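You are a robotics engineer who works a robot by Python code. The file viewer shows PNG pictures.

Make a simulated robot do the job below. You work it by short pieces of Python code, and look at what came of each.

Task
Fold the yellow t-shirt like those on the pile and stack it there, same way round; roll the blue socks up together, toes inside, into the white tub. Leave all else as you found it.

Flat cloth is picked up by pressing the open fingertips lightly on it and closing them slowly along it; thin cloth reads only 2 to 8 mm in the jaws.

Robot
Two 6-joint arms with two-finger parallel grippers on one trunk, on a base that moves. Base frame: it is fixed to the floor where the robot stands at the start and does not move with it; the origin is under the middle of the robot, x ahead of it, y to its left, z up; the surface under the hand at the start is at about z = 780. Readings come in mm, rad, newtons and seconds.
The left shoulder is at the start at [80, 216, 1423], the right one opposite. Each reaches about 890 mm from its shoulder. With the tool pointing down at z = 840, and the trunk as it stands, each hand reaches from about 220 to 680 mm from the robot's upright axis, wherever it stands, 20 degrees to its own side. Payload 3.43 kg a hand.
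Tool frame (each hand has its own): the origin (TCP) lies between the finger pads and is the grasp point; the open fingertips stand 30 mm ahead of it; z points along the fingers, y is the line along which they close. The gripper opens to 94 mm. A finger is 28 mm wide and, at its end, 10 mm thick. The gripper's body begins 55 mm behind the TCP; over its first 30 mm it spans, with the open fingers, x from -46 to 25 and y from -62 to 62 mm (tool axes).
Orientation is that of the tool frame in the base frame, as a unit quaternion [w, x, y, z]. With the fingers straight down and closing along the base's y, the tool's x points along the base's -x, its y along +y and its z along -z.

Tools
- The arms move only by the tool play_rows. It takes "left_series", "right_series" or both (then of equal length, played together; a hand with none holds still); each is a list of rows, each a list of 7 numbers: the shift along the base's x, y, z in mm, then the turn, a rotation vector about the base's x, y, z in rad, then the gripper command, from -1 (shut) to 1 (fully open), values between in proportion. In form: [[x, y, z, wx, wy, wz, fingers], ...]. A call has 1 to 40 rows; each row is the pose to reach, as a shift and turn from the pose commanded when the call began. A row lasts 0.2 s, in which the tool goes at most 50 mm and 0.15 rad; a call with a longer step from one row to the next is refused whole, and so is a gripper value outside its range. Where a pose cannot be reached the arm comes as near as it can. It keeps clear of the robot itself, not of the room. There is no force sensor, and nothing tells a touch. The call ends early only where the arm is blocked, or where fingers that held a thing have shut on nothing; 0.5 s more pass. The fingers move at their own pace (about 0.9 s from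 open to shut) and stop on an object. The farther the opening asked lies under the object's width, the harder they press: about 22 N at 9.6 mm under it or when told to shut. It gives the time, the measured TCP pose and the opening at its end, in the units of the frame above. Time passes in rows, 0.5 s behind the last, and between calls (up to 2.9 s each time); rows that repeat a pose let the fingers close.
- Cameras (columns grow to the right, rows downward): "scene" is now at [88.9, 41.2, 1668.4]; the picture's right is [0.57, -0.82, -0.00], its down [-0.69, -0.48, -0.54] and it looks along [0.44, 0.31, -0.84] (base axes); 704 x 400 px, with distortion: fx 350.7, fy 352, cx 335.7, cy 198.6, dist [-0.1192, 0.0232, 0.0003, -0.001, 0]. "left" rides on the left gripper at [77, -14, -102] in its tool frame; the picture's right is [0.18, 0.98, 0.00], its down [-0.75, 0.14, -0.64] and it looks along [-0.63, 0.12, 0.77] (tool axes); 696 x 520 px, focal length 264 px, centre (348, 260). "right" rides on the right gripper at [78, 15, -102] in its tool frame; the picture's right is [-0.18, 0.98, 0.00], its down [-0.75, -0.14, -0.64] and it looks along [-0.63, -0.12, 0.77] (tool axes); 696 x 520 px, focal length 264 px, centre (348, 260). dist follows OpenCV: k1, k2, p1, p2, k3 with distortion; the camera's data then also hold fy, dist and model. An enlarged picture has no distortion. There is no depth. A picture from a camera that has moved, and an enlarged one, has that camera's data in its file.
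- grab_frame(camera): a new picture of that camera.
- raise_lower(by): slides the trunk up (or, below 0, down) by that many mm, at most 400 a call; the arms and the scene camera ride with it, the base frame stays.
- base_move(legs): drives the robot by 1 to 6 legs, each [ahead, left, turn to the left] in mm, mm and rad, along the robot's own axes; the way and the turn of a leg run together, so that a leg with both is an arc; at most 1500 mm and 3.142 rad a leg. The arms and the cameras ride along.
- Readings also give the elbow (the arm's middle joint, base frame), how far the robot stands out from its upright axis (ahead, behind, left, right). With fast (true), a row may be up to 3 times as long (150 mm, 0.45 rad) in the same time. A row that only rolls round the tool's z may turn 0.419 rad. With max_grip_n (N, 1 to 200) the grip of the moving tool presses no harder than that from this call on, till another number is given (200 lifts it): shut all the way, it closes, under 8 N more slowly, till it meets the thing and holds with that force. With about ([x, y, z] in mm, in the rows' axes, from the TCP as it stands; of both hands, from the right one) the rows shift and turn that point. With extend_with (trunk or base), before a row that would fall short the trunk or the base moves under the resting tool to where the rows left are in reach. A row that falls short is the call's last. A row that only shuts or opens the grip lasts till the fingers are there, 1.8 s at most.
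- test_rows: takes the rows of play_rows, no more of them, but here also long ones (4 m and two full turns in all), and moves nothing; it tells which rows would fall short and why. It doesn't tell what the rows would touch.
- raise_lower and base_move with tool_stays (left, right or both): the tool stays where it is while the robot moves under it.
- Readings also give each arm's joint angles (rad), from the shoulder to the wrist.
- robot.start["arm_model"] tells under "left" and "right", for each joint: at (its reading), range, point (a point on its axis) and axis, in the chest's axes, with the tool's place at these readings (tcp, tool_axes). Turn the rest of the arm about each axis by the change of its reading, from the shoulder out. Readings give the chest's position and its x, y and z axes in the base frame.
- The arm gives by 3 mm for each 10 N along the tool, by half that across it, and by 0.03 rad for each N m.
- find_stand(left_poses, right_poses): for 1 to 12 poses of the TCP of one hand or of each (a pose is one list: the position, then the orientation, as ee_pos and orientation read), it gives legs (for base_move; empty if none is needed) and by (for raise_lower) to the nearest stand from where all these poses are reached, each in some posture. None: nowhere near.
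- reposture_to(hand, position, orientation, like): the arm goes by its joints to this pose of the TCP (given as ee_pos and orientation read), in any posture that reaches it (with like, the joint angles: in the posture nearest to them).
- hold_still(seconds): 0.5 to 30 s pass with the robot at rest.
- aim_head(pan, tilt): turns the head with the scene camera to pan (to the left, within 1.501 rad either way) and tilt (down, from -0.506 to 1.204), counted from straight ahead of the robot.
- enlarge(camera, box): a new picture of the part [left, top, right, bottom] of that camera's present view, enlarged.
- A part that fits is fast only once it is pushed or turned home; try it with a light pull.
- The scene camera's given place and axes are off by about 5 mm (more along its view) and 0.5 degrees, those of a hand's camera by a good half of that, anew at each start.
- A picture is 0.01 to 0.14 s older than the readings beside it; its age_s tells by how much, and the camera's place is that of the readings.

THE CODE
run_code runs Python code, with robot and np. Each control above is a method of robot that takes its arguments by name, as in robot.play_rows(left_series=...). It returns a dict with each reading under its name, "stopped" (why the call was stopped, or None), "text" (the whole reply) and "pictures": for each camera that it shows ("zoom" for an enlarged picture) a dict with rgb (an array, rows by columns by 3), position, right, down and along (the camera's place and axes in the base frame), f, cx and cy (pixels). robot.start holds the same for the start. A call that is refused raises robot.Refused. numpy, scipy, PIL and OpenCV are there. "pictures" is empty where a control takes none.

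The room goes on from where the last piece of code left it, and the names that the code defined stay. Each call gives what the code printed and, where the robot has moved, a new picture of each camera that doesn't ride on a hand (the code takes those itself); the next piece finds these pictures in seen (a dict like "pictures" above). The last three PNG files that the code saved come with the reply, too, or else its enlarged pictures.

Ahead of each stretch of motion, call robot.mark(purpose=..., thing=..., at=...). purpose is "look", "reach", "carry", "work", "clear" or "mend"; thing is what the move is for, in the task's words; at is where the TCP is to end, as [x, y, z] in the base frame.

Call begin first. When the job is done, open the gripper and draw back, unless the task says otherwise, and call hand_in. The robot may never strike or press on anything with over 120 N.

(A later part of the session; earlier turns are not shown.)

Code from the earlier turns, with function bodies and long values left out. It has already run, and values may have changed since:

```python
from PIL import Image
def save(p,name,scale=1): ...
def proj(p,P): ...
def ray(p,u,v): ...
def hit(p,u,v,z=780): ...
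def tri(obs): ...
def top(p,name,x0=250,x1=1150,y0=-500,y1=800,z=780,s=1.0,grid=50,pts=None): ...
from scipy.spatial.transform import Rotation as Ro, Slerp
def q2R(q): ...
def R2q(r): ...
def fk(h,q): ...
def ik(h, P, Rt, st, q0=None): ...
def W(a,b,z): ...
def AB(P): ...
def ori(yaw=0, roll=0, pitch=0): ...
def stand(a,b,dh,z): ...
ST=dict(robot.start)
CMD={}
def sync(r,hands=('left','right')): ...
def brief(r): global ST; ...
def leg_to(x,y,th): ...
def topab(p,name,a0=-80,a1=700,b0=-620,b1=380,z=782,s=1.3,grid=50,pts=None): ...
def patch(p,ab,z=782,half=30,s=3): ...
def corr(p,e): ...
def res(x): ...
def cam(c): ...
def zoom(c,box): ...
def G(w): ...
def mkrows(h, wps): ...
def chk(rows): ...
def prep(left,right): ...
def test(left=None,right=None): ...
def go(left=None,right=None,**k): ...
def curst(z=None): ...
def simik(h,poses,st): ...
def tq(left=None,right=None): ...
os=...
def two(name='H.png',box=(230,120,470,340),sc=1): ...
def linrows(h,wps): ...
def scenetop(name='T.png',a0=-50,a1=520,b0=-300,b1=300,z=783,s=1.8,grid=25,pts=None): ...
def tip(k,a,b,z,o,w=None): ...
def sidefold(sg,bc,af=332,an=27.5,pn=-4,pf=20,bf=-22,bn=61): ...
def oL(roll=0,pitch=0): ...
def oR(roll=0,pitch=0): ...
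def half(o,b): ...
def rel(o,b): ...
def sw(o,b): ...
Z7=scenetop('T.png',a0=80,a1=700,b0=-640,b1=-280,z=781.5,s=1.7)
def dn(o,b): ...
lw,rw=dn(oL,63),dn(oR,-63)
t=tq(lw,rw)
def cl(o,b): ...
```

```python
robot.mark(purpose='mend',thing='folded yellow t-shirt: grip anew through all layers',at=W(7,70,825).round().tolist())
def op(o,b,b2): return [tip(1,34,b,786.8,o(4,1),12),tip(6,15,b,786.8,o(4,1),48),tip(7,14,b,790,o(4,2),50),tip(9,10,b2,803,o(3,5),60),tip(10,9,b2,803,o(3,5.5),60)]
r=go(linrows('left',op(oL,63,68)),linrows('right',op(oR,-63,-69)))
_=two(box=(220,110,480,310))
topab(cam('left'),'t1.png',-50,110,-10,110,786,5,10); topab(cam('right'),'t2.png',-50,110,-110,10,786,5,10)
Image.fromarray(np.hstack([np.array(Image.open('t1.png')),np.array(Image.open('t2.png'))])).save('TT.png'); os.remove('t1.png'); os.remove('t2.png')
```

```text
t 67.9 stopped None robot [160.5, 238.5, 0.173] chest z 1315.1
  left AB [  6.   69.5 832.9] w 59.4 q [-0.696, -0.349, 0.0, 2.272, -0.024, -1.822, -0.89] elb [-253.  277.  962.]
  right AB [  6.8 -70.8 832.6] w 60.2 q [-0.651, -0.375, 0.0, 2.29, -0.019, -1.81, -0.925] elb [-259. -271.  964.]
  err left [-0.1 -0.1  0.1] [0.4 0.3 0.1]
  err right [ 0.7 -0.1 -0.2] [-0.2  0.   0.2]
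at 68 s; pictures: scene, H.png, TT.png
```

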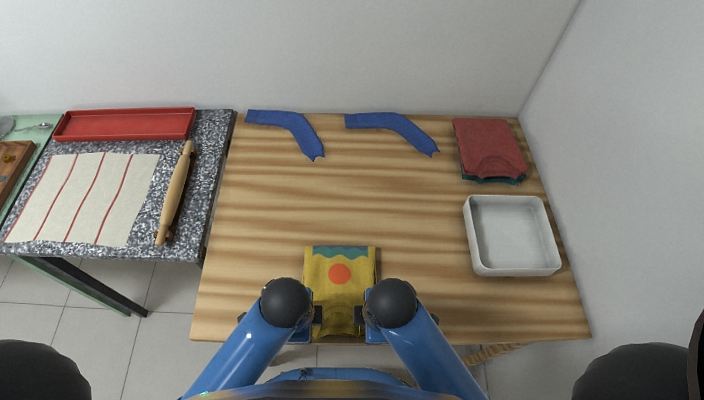

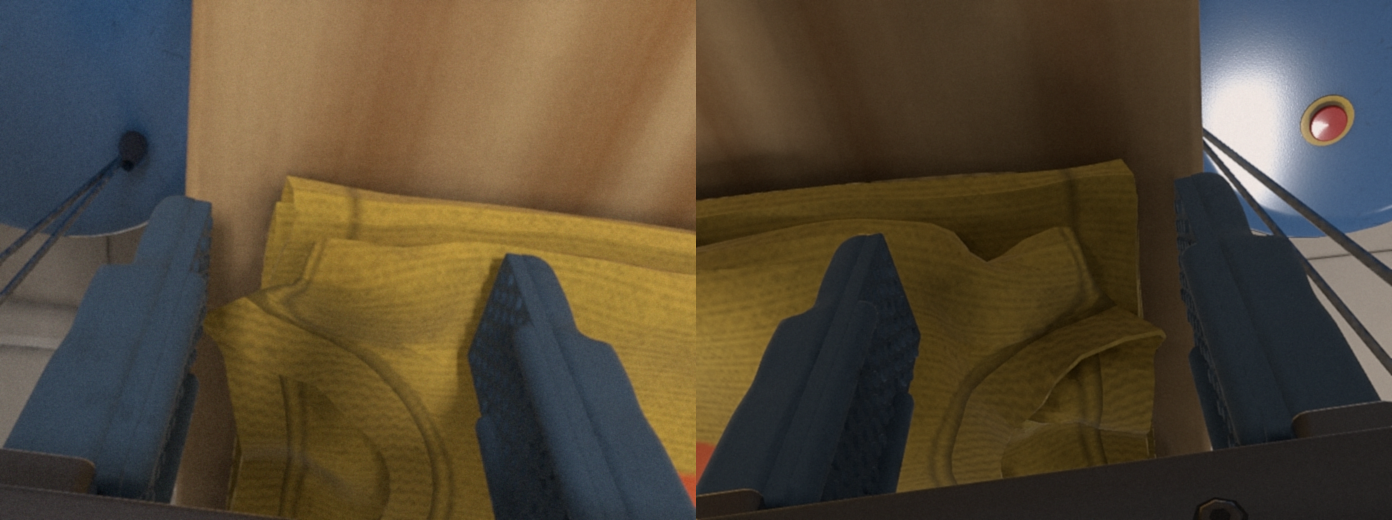

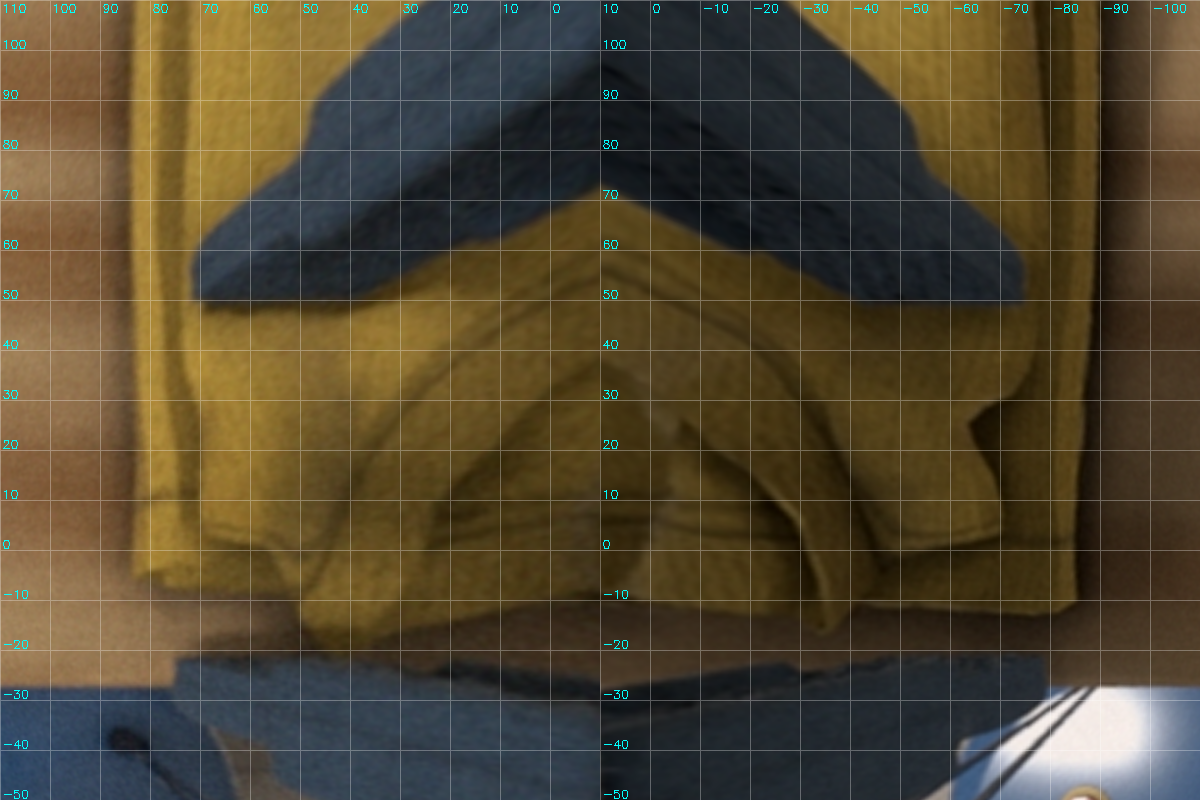

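```python
def pushpinch(o,b,af):
    return [tip(1,af-30,b,795,o(2.5,5.3),60),tip(3,af-30,b,782.8,o(2.5,5.3),60),tip(4,af-30,b,782.8,o(2.5,5.3),56),
            tip(6,af-23,b,782.8,o(2.5,6.7),42),tip(8,af-16,b,782.8,o(2.5,9),28),tip(10,af-9,b,783,o(2.5,12),14),tip(11,af-7,b,783,o(2.5,13),0),tip(12,af-7,b,783,o(2.5,13),0)]
lw,rw=linrows('left',pushpinch(oL,67,45)),linrows('right',pushpinch(oR,-69,42))
t=tq(lw,rw); print(t)
if 'every row' in t:
    robot.mark(purpose='mend',thing='folded yellow t-shirt: grip through all layers',at=W(32,69,813).round().tolist())
    r=go(lw,rw)
    _=two(box=(260,130,440,290)); Z=scenetop(a1=320,b0=-200,b1=200,s=2.2,z=792)
```

```text
every row is in reach
t 72.3 stopped None robot [160.5, 238.5, 0.173] chest z 1315.2
  left AB [ 29.4  68.3 815.3] w 9.7 q [-0.707, -0.367, 0.0, 2.213, -0.108, -1.641, -0.895] elb [-257.  282.  964.]
  right AB [ 27.6 -70.1 814.8] w 10.8 q [-0.667, -0.398, 0.0, 2.234, -0.099, -1.625, -0.923] elb [-264. -277.  967.]
  err left [-1.8 -0.4  3.1] [-0.3 -0.1 -0.2]
  err right [-0.7  0.1  2.6] [0.4 0.  0.4]
at 72 s; pictures: scene, H.png, T.png
```

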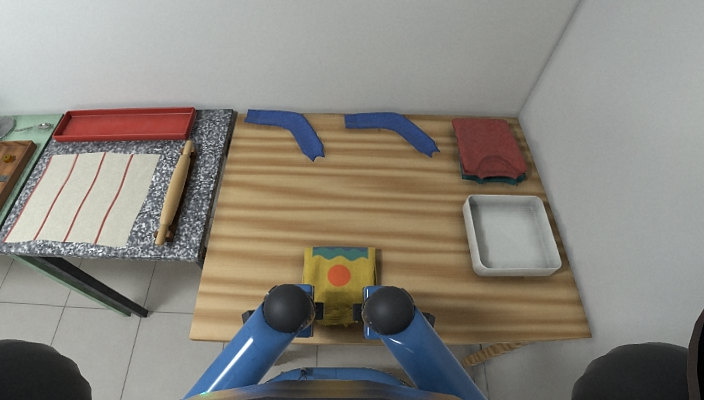

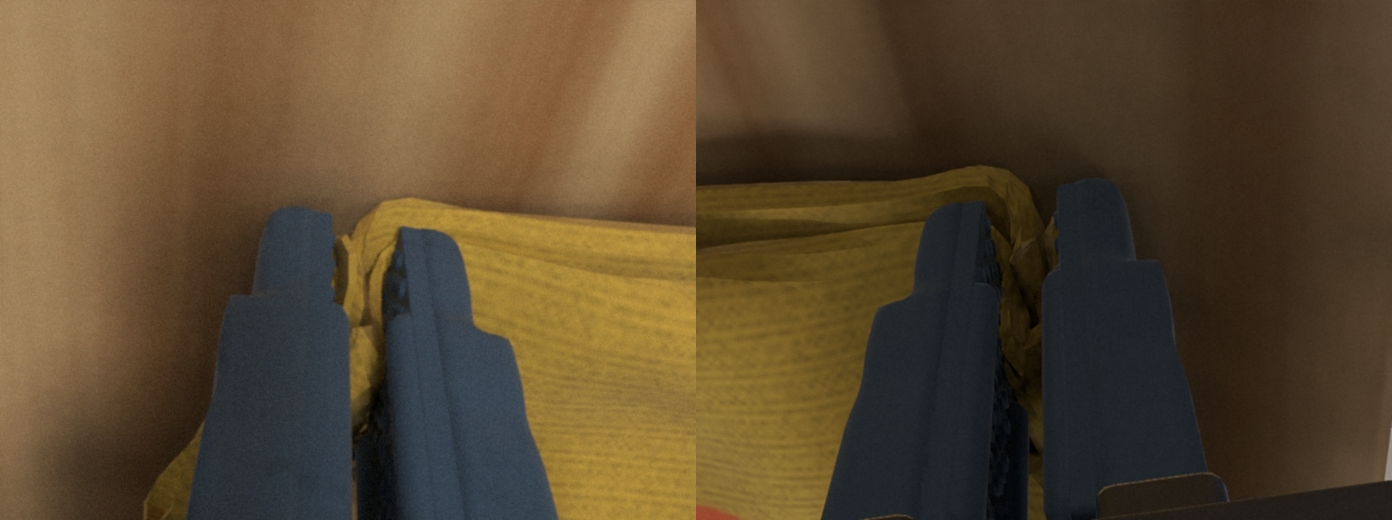

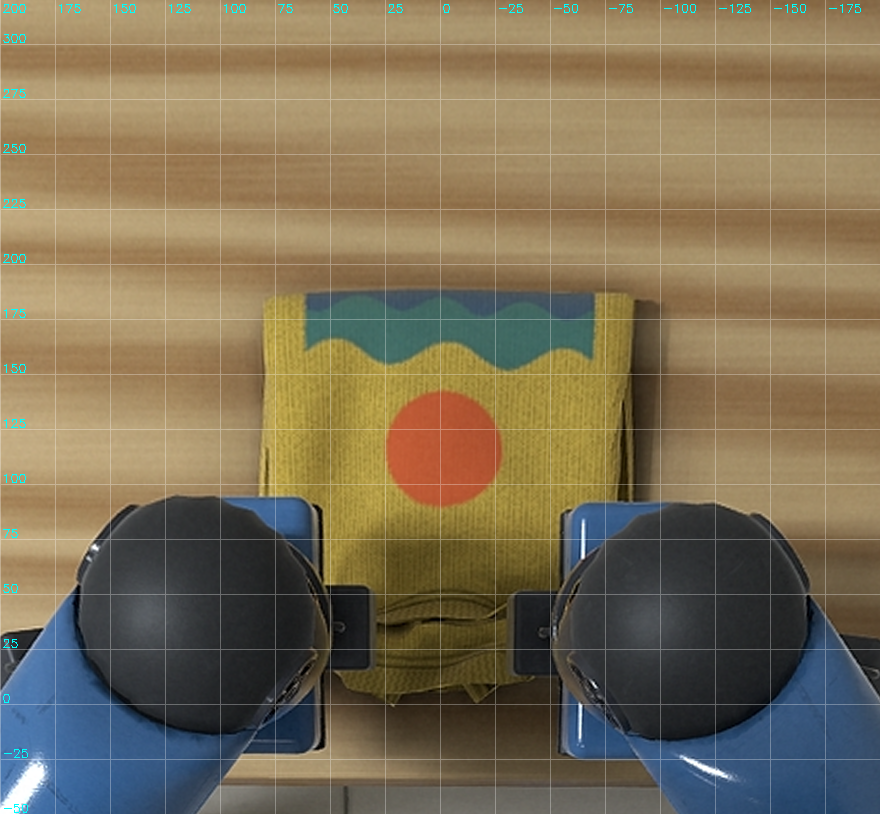

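```python
def lift(o,b): return [tip(3,62,b,825,o(3,16)),tip(7,135,b,905,o(4,25)),tip(12,240,b,1005,o(4,42))]
lw,rw=lift(oL,67),lift(oR,-69)
test(lw,rw)
st=stand(-262,-215,-10,1315)
def oLp(lean,pitch): return ori(-90,-lean,pitch)
def oRp(lean,pitch): return ori(90,-lean,pitch)
bl,br=-428+70,-428-66
simik('left',[(w[1],w[2]) for w in [tip(0,400,bl+40,1005,oLp(15,48)),tip(0,598,bl,985,oLp(20,62)),tip(0,530,bl,900,oLp(20,42)),tip(0,450,bl,823,oLp(18,16))]],st)
simik('right',[(w[1],w[2]) for w in [tip(0,400,br+40,1005,oRp(8,48)),tip(0,598,br,985,oRp(14,62)),tip(0,530,br,900,oRp(14,42)),tip(0,450,br,823,oRp(14,16))]],st)
```

```text
{'left': (np.float64(28.3), np.float64(0.069)), 'right': (np.float64(28.1), np.float64(0.069))}
every row is in reach
   left [ 378. -310. 1024.] e 0.0 [-0.39  0.39  1.83 -0.17 -1.37 -1.16] elb [  -1. -109.  994.] wr [ 231. -257. 1157.]
   left [ 573. -348.  998.] e 0.0 [-0.27  0.81  0.86 -0.09 -0.56 -1.29] elb [ 114. -140. 1093.] wr [ 403. -278. 1089.]
   left [ 511. -348.  921.] e 0.0 [-0.28  0.73  0.94  0.04 -0.87 -1.26] elb [  96. -136. 1070.] wr [ 382. -278. 1064.]
   left [ 442. -349.  850.] e 0.0 [-0.29  0.78  0.76  0.17 -1.16 -1.19] elb [ 106. -143. 1085.] wr [ 388. -285. 1038.]
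   right [ 378. -450. 1025.] e 0.0 [-0.22  0.4   1.83 -0.18 -1.4  -1.51] elb [ -46. -434.  996.] wr [ 227. -421. 1161.]
   right [ 572. -487.  999.] e 0.0 [-0.18  0.86  0.79 -0.45 -0.61 -1.19] elb [  77. -439. 1106.] wr [ 397. -437. 1092.]
   right [ 511. -487.  922.] e 0.0 [-0.18  0.77  0.88 -0.31 -0.94 -1.38] elb [  58. -439. 1081.] wr [ 377. -437. 1069.]
   right [ 442. -487.  851.] e 0.0 [-0.18  0.84  0.67 -0.26 -1.24 -1.48] elb [  73. -439. 1100.] wr [ 387. -437. 1042.]
at 72 s; pictures: scene
```

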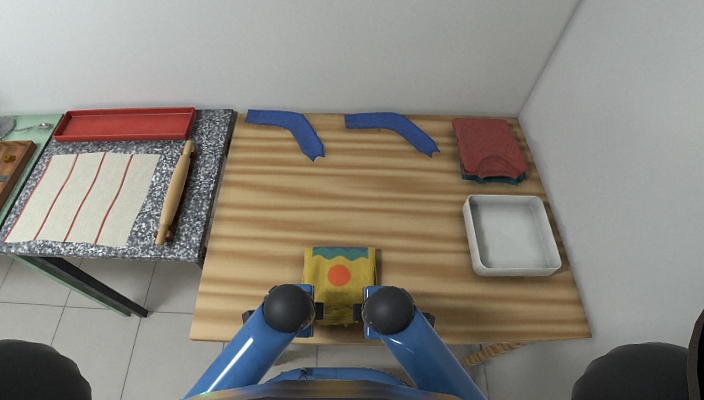

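```python
robot.mark(purpose='carry',thing='folded yellow t-shirt to the pile',at=W(442,-349,850).round().tolist())
r=go(lw,rw)
if r['stopped'] is None and min(r['left_width'],r['right_width'])>7:
    Zc=zoom('scene',(260,150,420,300)); save(Zc,'Zc.png',1.2)
    s_=stand(-266,-210,-10,0); leg=leg_to(*s_[:3]); print(leg)
    r=robot.base_move(legs=[leg]); brief(r); sync(r); print(r['stands out'],AB(r['chest position']))
    L3=cam('left');R3=cam('right'); save(L3,'L.png',1.2); save(R3,'R.png',1.2)
```

```text
t 75.2 stopped None robot [160.5, 238.5, 0.173] chest z 1315.1
  left AB [ 219.    69.3 1027.2] w 9.2 q [-0.482, 0.089, 0.0, 2.363, -0.255, -1.747, -1.258] elb [-123.  189.  958.]
  right AB [ 220.7  -71.3 1027.4] w 10.5 q [-0.435, 0.077, 0.0, 2.382, -0.227, -1.747, -1.281] elb [-123. -183.  957.]
  err left [-1.   0.1 -0. ] [0.3 0.1 0. ]
  err right [ 0.7 -0.1  0.2] [-0.1  0.1  0.1]
[17.53700870437809, -220.92952892456063, -0.17998131700797732]
t 78.1 stopped None robot [197.9, 11.6, -0.005] chest z 1315.1
  left AB [ 222.6 -242.7 1026.4] w 9.2 q [-0.482, 0.089, 0.0, 2.361, -0.255, -1.745, -1.257] elb [-92. -64. 958.]
  right AB [ 198.5 -381.  1027. ] w 10.5 q [-0.435, 0.075, 0.0, 2.382, -0.225, -1.747, -1.283] elb [-160. -430.  957.]
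[520.0, 370.0, 370.0, 370.0] [-263.2066 -220.1889 1315.1   ]
at 78 s; pictures: scene, Zc.png, L.png, R.png
```

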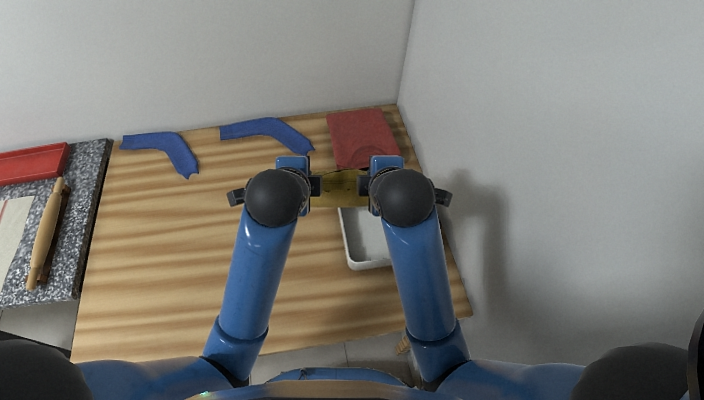

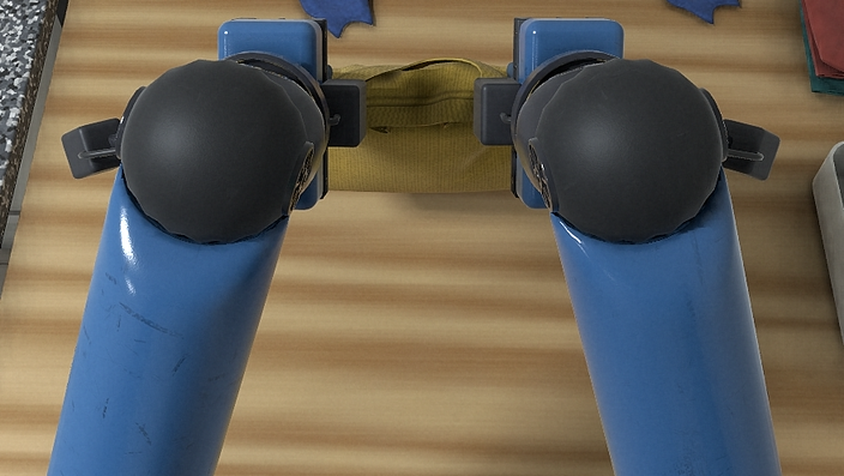

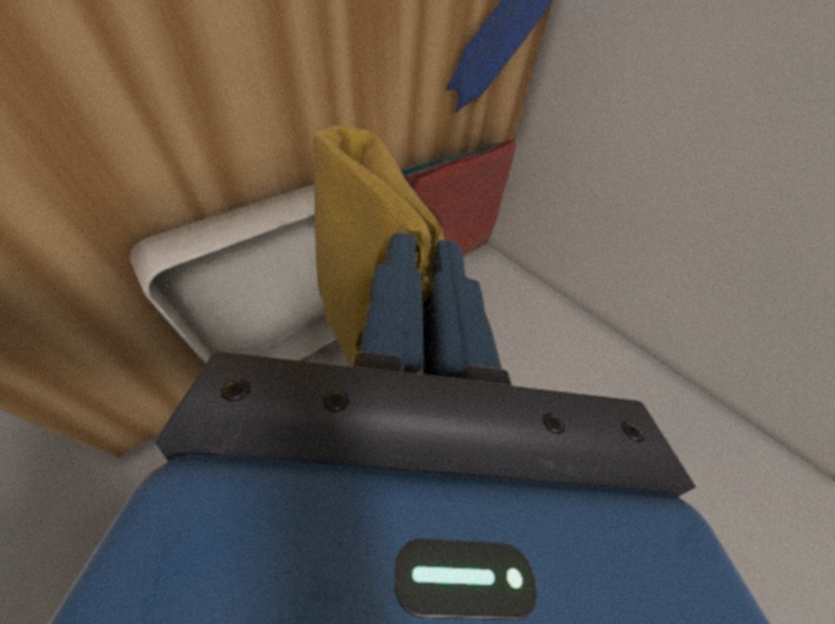

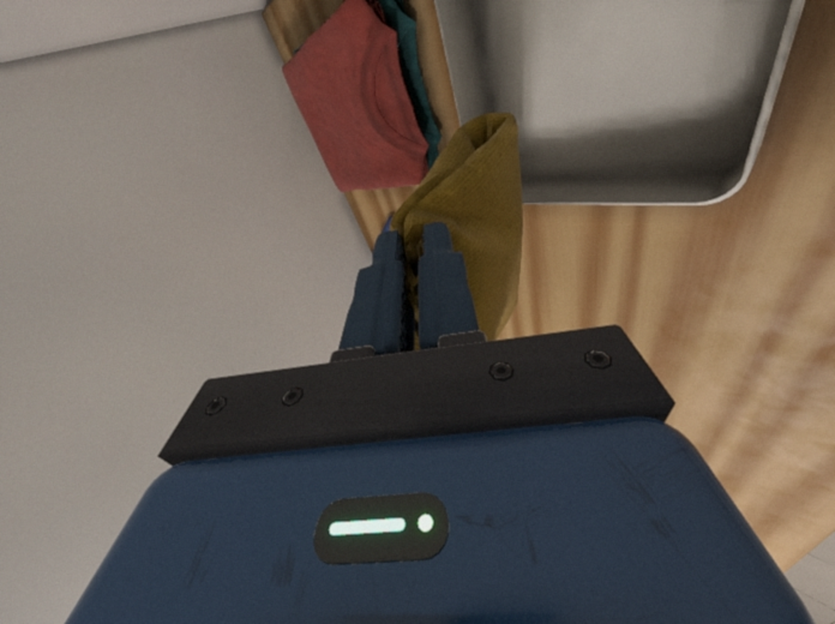

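```python
Z8=zoom('scene',(315,95,415,180)); save(Z8,'Z8.png',1.5)
ZR3=zoom('right',(210,0,450,180)); save(ZR3,'ZR3.png',1.5)
ZL3=zoom('left',(240,90,450,240)); save(ZL3,'ZL3.png',1.5)
```

```text
at 78 s; pictures: Z8.png, ZR3.png, ZL3.png
```

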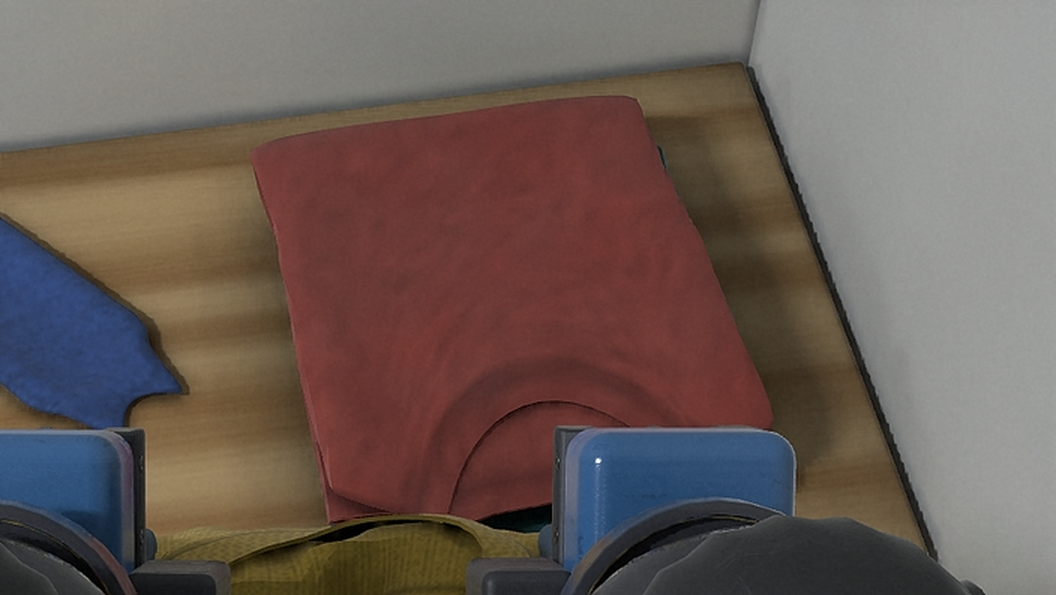

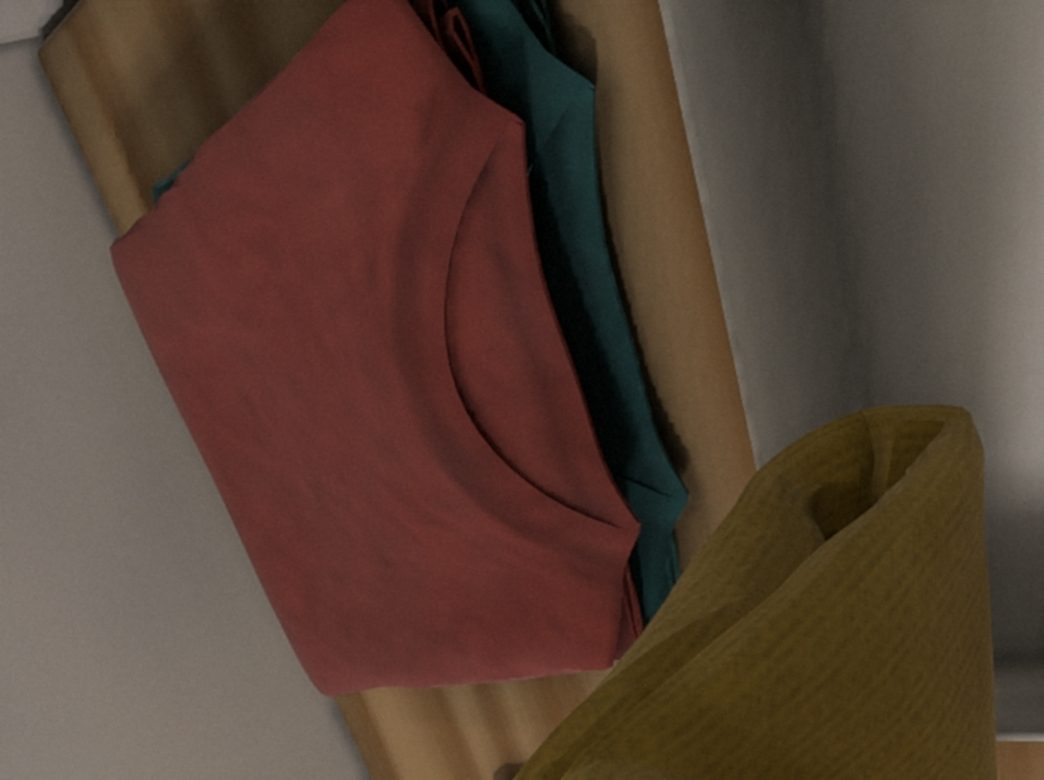

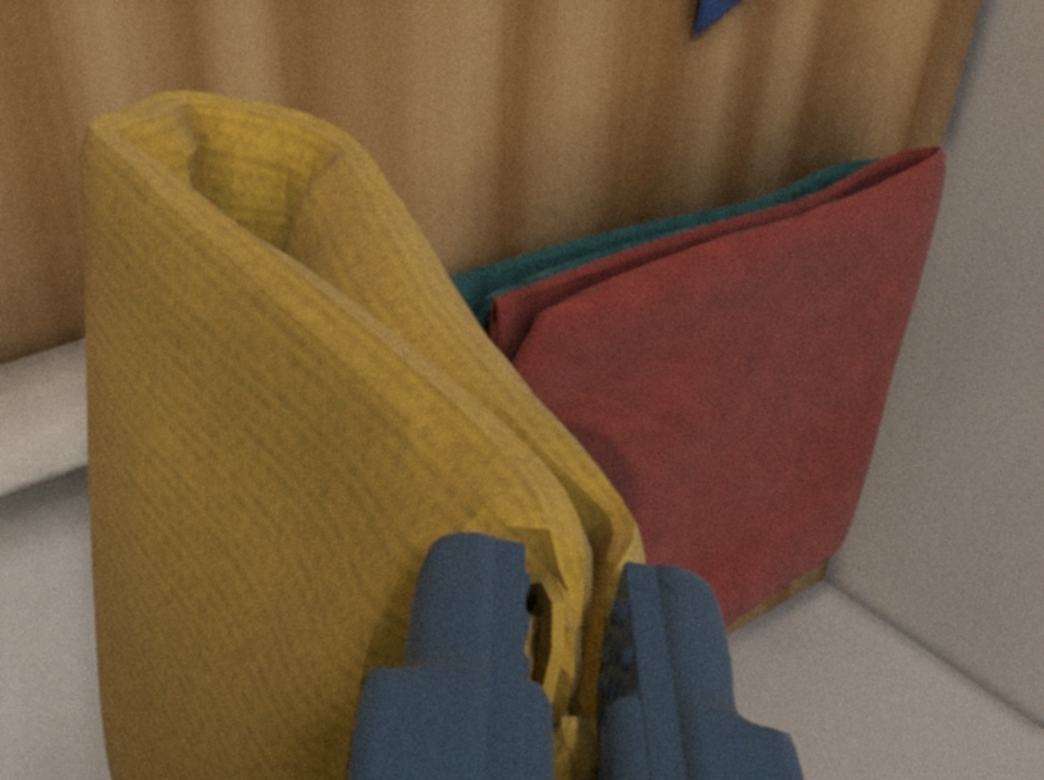

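```python
def T3(obs): 
    X,e=tri([(p,u/1.5,v/1.5) for p,u,v in obs]); return AB(X).round(1),e
print('farL',T3([(Z8,253,150),(ZR3,322,692),(ZL3,940,150)]))
print('farR',T3([(Z8,636,99),(ZR3,112,245),(ZL3,838,548)]))
print('shoulderL',T3([(Z8,331,485),(ZR3,612,664),(ZL3,542,312)]))
print('neck front',T3([(Z8,552,401),(ZR3,447,335)]))
print('table corner',T3([(Z8,743,63),(ZR3,40,55),(ZL3,828,565)]))
print('neckR/L',AB(hit(ZR3,523/1.5,122/1.5,806)).round(),AB(hit(ZR3,640/1.5,526/1.5,806)).round(),'shR',AB(hit(Z8,772/1.5,420/1.5,810)).round())
for h,p,pts in (('left',ZL3,[(92,125),(185,93),(345,135)]),('right',ZR3,[(968,410),(865,410)])):
    tp=np.array(ST[h+'_ee_pos'])+30*q2R(ST[h+'_orientation']).apply([0,0,1]); print(h,'tip',AB(tp).round())
    for u,v in pts: print('  ',[AB(hit(p,u/1.5,v/1.5,z)).round()[:2] for z in (850,865,880)])
```

```text
farL (array([ 596.7, -338.9,  811.7]), [array([-2.8, -2.1]), array([-0.1, -0.3]), array([-3.4,  2.7])])
farR (array([ 597. , -509.1,  813.2]), [array([-2.2, -2.1]), array([-2.1, -0.3]), array([-3.7,  0.7])])
shoulderL (array([ 411.8, -341.8,  809.9]), [array([-0.9, -1.6]), array([-2.9,  0.5]), array([-5.5,  0. ])])
neck front (array([ 454. , -443.6,  792.3]), [array([ 2.3, -3.6]), array([5. , 2.5])])
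table corner (array([ 661.3, -578.6,  768.4]), [array([-6.4, -5.4]), array([-1.1, -3.7]), array([-5.3,  2.8])])
neckR/L [ 385. -482.  806.] [ 383. -382.  806.] shR [ 413. -521.  810.]
left tip [ 242. -248. 1004.]
   [array([ 269., -246.]), array([ 263., -240.]), array([ 256., -234.])]
   [array([ 288., -245.]), array([ 281., -239.]), array([ 273., -233.])]
   [array([ 323., -260.]), array([ 313., -253.]), array([ 303., -245.])]
right tip [ 219. -383. 1005.]
   [array([ 246., -403.]), array([ 237., -406.]), array([ 229., -409.])]
   [array([ 269., -407.]), array([ 259., -410.]), array([ 249., -412.])]
at 78 s; pictures: none, as the robot has not moved
```

```python
bl,br=-358,-494
lw=[tip(6,410,bl+42,1003,oLp(13,45)),tip(12,545,bl,985,oLp(18,50)),tip(15,553,bl,952,oLp(18,47)),tip(18,533,bl,912,oLp(18,40)),tip(21,497,bl,876,oLp(18,30)),tip(24,462,bl,845,oLp(17,19))]
rw=[tip(6,402,br+42,1003,oRp(7,45)),tip(12,545,br,985,oRp(13,50)),tip(15,553,br,952,oRp(13,47)),tip(18,533,br,912,oRp(13,40)),tip(21,497,br,876,oRp(13,30)),tip(24,462,br,845,oRp(13,19))]
kw,RW=prep(lw,rw); print({h:chk(v) for h,v in RW.items()})
def tips(h,rows): return np.array([CMD[h][0]+q[:3]+30*(Ro.from_rotvec(q[3:6])*CMD[h][1]).apply([0,0,1]) for q in rows])
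print(np.linalg.norm(tips('left',RW['left'])-tips('right',RW['right']),axis=1).round())
t=tq(lw,rw); print(t)
if 'every row' in t:
    robot.mark(purpose='carry',thing='folded yellow t-shirt onto the pile',at=W(440,-349,852).round().tolist())
    r=go(lw,rw)
    L3=cam('left');R3=cam('right'); save(L3,'L.png',1.2); save(R3,'R.png',1.2); Z8=zoom('scene',(300,80,430,190)); save(Z8,'Z8.png',1.5)
```

```text
{'left': (np.float64(32.8), np.float64(0.066)), 'right': (np.float64(35.8), np.float64(0.066))}
[136. 136. 136. 136. 136. 136. 136. 136. 136. 136. 136. 136. 136. 136. 136. 136. 136. 136. 136. 136. 136. 136. 136. 136.]
every row is in reach
t 83.7 stopped None robot [198.0, 11.9, -0.005] chest z 1315.2
  left AB [ 452.9 -348.6  872. ] w 8.6 q [-0.288, 0.778, 0.0, 0.831, 0.133, -1.189, -1.182] elb [ 105. -146. 1083.]
  right AB [ 452.9 -486.8  873. ] w 9.7 q [-0.183, 0.827, 0.0, 0.75, -0.241, -1.257, -1.487] elb [  70. -443. 1097.]
  err left [ 0.1  0.6 -0.1] [0.1 0.2 0.1]
  err right [0.3 0.5 0.4] [ 0.1 -0.1 -0. ]
at 84 s; pictures: scene, L.png, R.png, Z8.png
```

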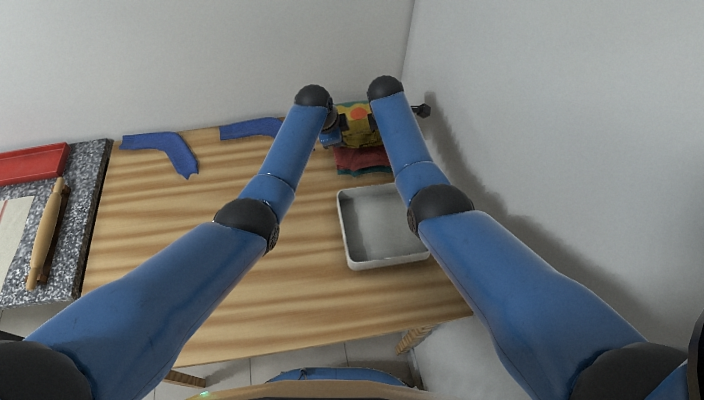

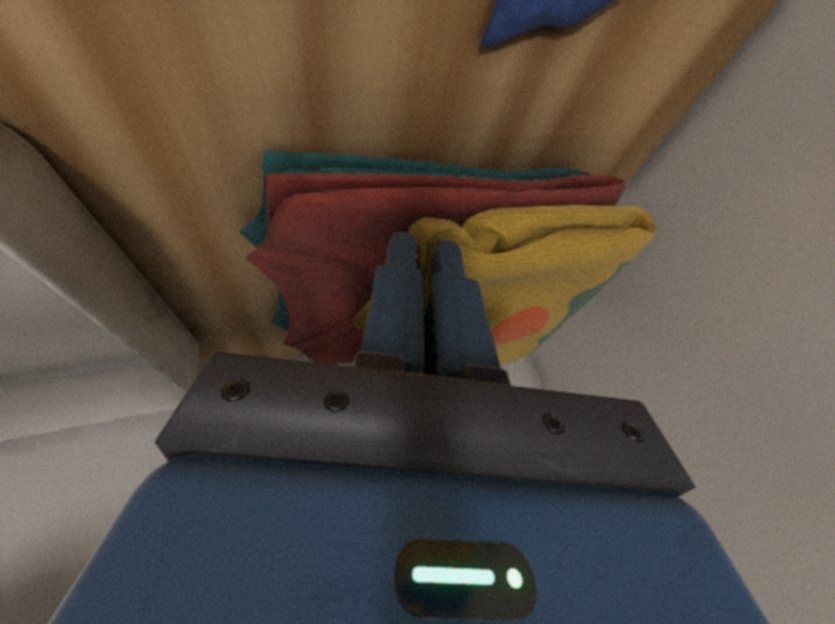

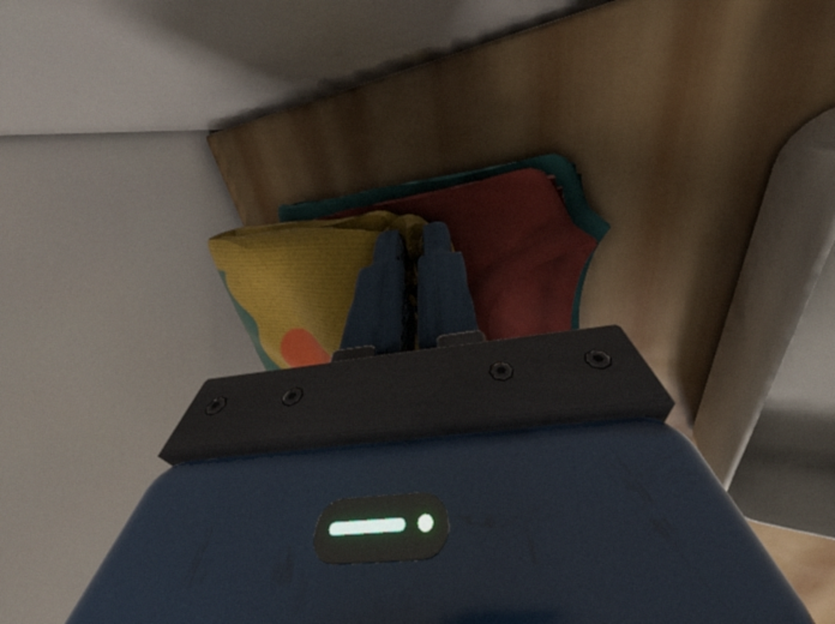

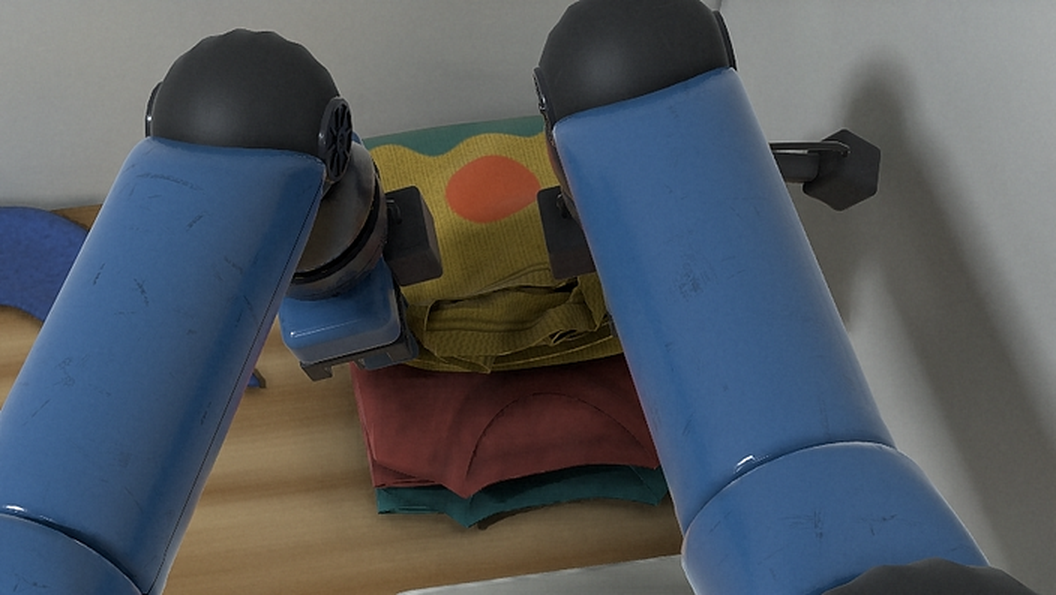

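```python
lw=[tip(3,443,bl,826,oLp(15,13)),tip(4,442,bl,823,oLp(15,12),12),tip(9,418,bl,821,oLp(15,8),60)]
rw=[tip(3,443,br,826,oRp(13,13)),tip(4,442,br,823,oRp(13,12),12),tip(9,418,br,821,oRp(13,8),60)]
lw,rw=linrows('left',lw),linrows('right',rw)
t=tq(lw,rw); print(t)
if 'every row' in t:
    robot.mark(purpose='clear',thing='folded yellow t-shirt on the pile',at=W(414,-350,850).round().tolist())
    r=go(lw,rw)
    _=two(box=(170,100,560,340)); Z8=zoom('scene',(300,80,430,190)); save(Z8,'Z8.png',1.5)
```

```text
every row is in reach
t 85.8 stopped None robot [198.0, 11.9, -0.005] chest z 1315.2
  left AB [ 415.4 -349.5  854.6] w 58.9 q [-0.3, 0.792, 0.0, 0.778, 0.175, -1.325, -1.133] elb [ 106. -151. 1087.]
  right AB [ 415.7 -485.7  854.8] w 59.9 q [-0.183, 0.829, 0.0, 0.714, -0.23, -1.398, -1.524] elb [  70. -443. 1098.]
  err left [1.3 1.  4.9] [-0.1 -0.3  0.2]
  err right [1.5 1.8 4.9] [ 0.2 -0.6  0.2]
at 87 s; pictures: scene, H.png, Z8.png
```

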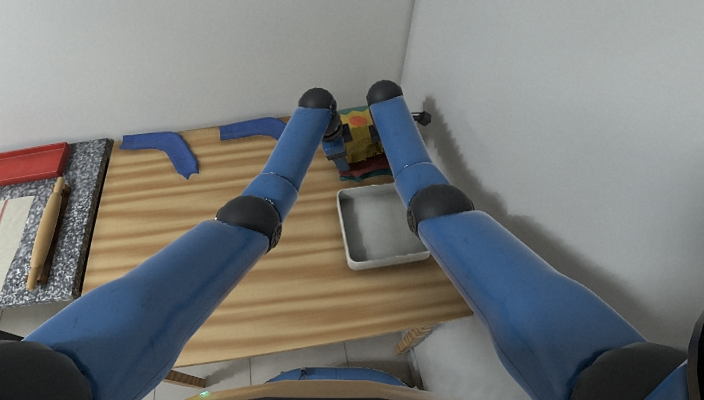

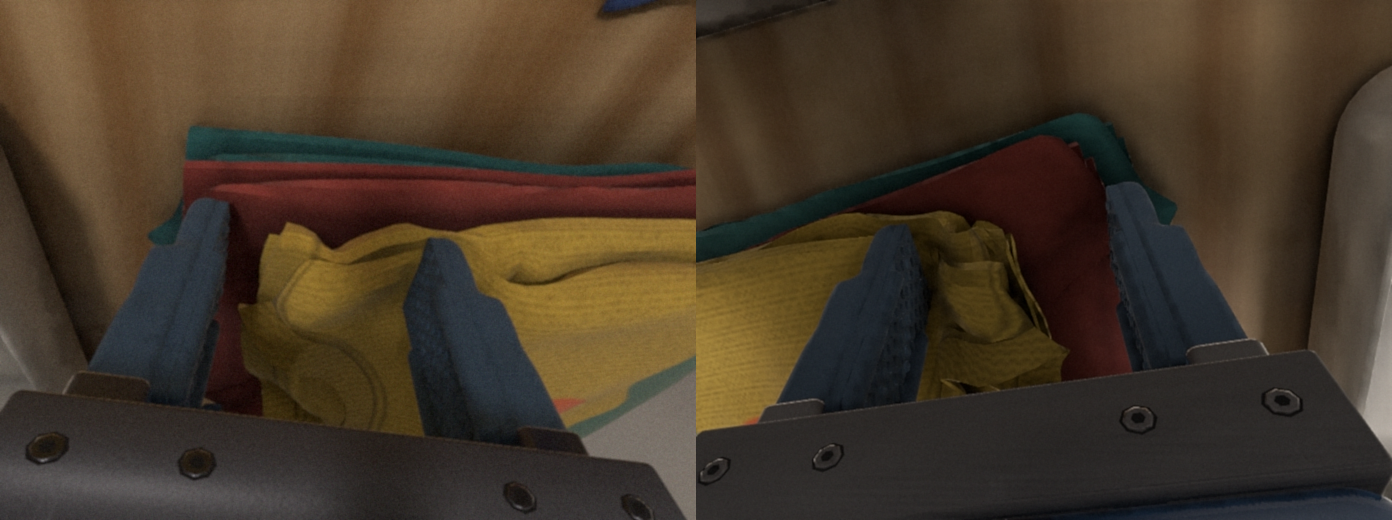

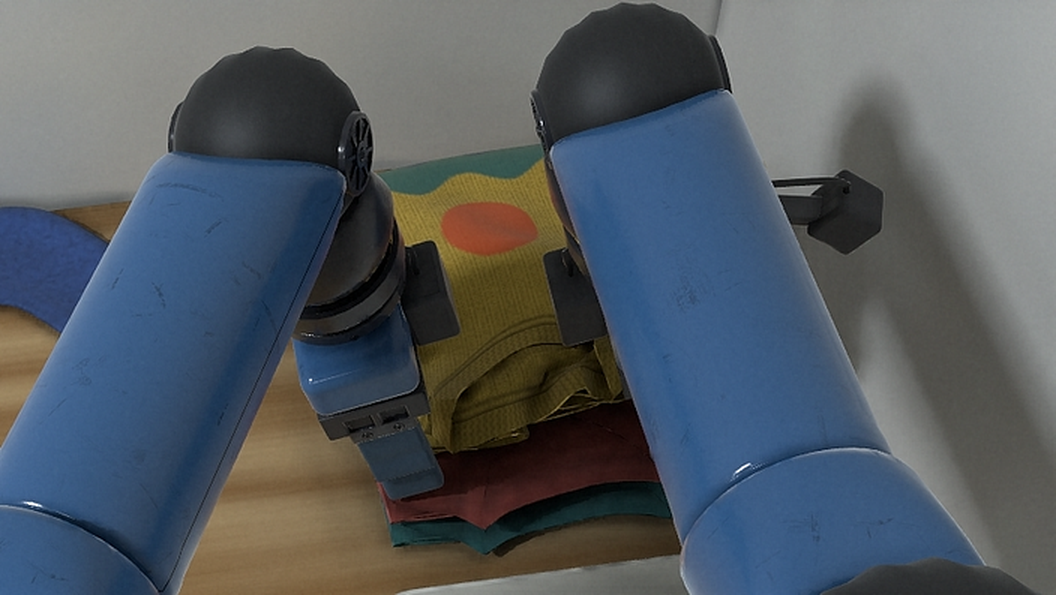

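```python
a=zoom('left',(280,190,440,330)); b=zoom('right',(270,180,430,320))
Image.fromarray(np.hstack([a['rgb'],b['rgb']]).astype(np.uint8)).save('H.png')
topab(cam('left'),'t1.png',370,520,-430,-320,824,5,10); topab(cam('right'),'t2.png',370,520,-540,-430,824,5,10)
Image.fromarray(np.hstack([np.array(Image.open('t1.png')),np.array(Image.open('t2.png'))])).save('TT.png'); os.remove('t1.png'); os.remove('t2.png')
Z8=zoom('scene',(335,130,390,175)); save(Z8,'Z8.png',1.5)
```

```text
at 88 s; pictures: H.png, TT.png, Z8.png
```

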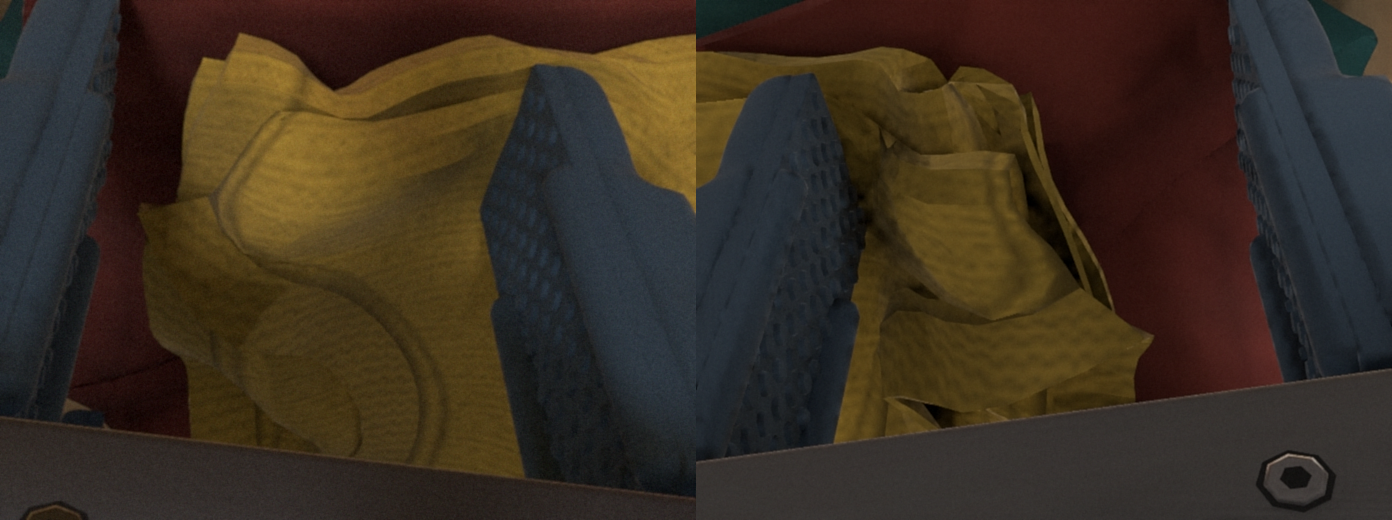

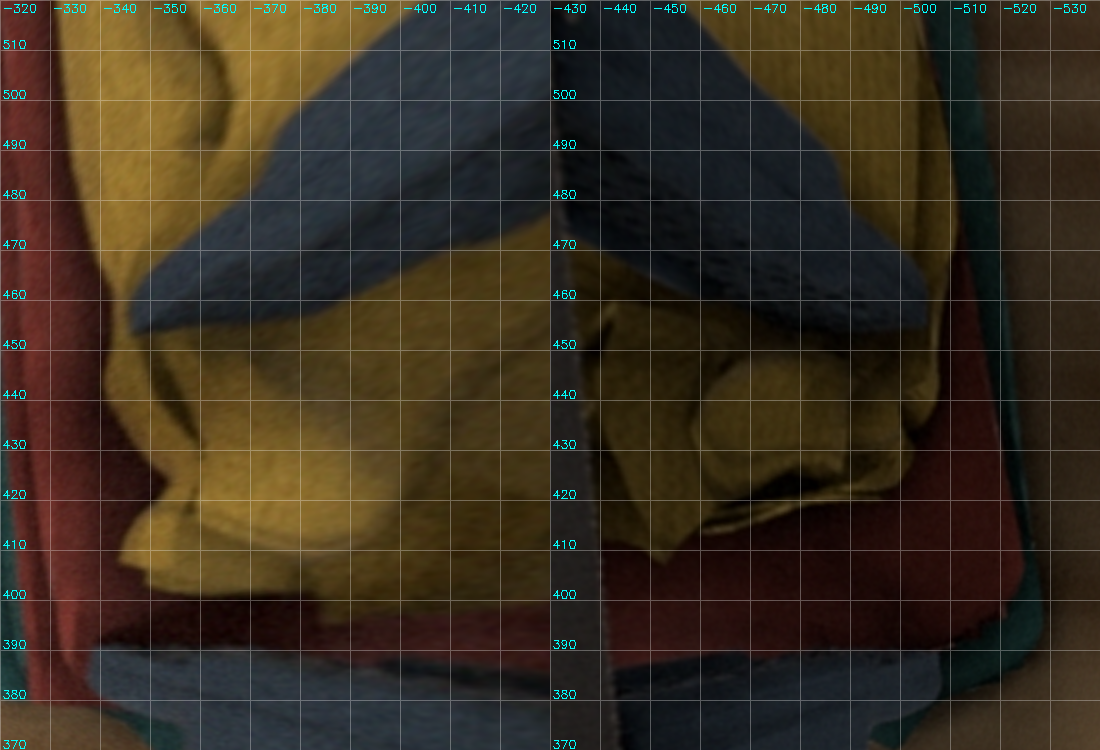

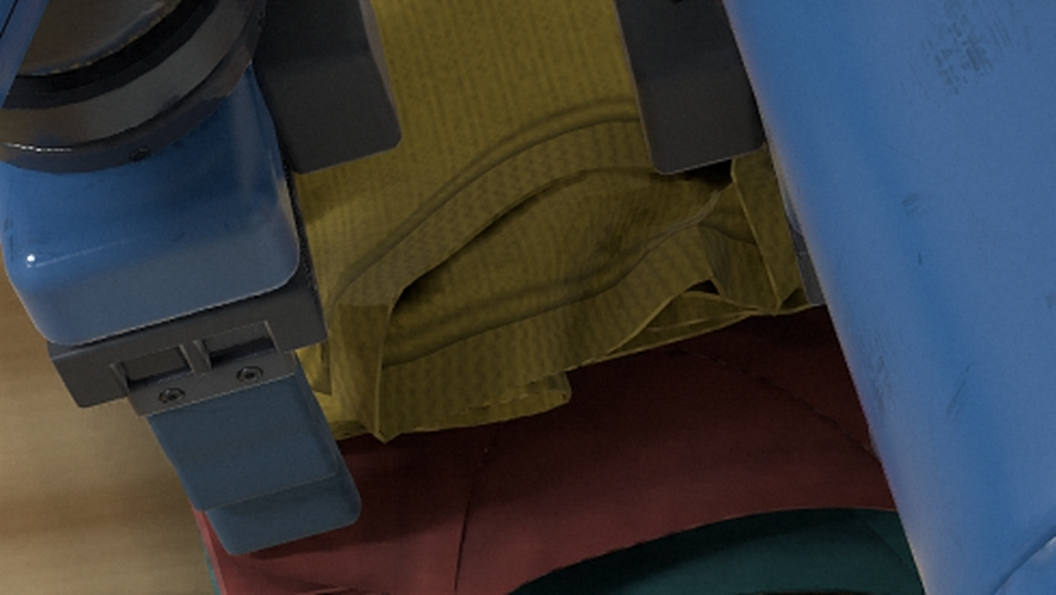

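```python
lw=[tip(2,420,-361,843,oLp(13,8),56),tip(4,431,-366,843,oLp(12,7),34),tip(5,431,-366,836,oLp(12,7),34),tip(7,431,-366,824.5,oLp(12,6),34),tip(8,431,-366,824.5,oLp(12,6),34),tip(12,423,-365,824.5,oLp(12,4),50)]
rw=[tip(2,420,-493,846,oRp(13,8),52),tip(4,438,-492,846,oRp(12,8),22),tip(5,438,-492,838,oRp(12,8),22),tip(7,438,-492,825,oRp(12,8),22),tip(8,438,-492,825,oRp(12,8),22),tip(13,424,-493,824.5,oRp(12,4),50)]
lw,rw=linrows('left',lw),linrows('right',rw)
t=tq(lw,rw); print(t)
if 'every row' in t:
    robot.mark(purpose='work',thing='folded yellow t-shirt: smooth the collar edge',at=W(421,-359,853).round().tolist())
    r=go(lw,rw)
    _=two(box=(230,150,480,340)); Z8=zoom('scene',(330,125,395,175)); save(Z8,'Z8.png',1.5)
```

```text
every row is in reach
t 90.8 stopped None robot [198.0, 11.9, -0.005] chest z 1315.2
  left AB [ 422.3 -358.2  858.7] w 50.2 q [-0.314, 0.981, 0.0, 0.431, 0.159, -1.253, -1.124] elb [ 137. -172. 1145.]
  right AB [ 425.2 -485.3  859.6] w 50.2 q [-0.176, 1.002, 0.0, 0.389, -0.209, -1.312, -1.517] elb [ 104. -445. 1151.]
  err left [1.2 0.7 4.9] [-0.1 -0.2  0.2]
  err right [3.  2.  5.8] [ 0.6 -0.9  0.2]
at 91 s; pictures: scene, H.png, Z8.png
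```

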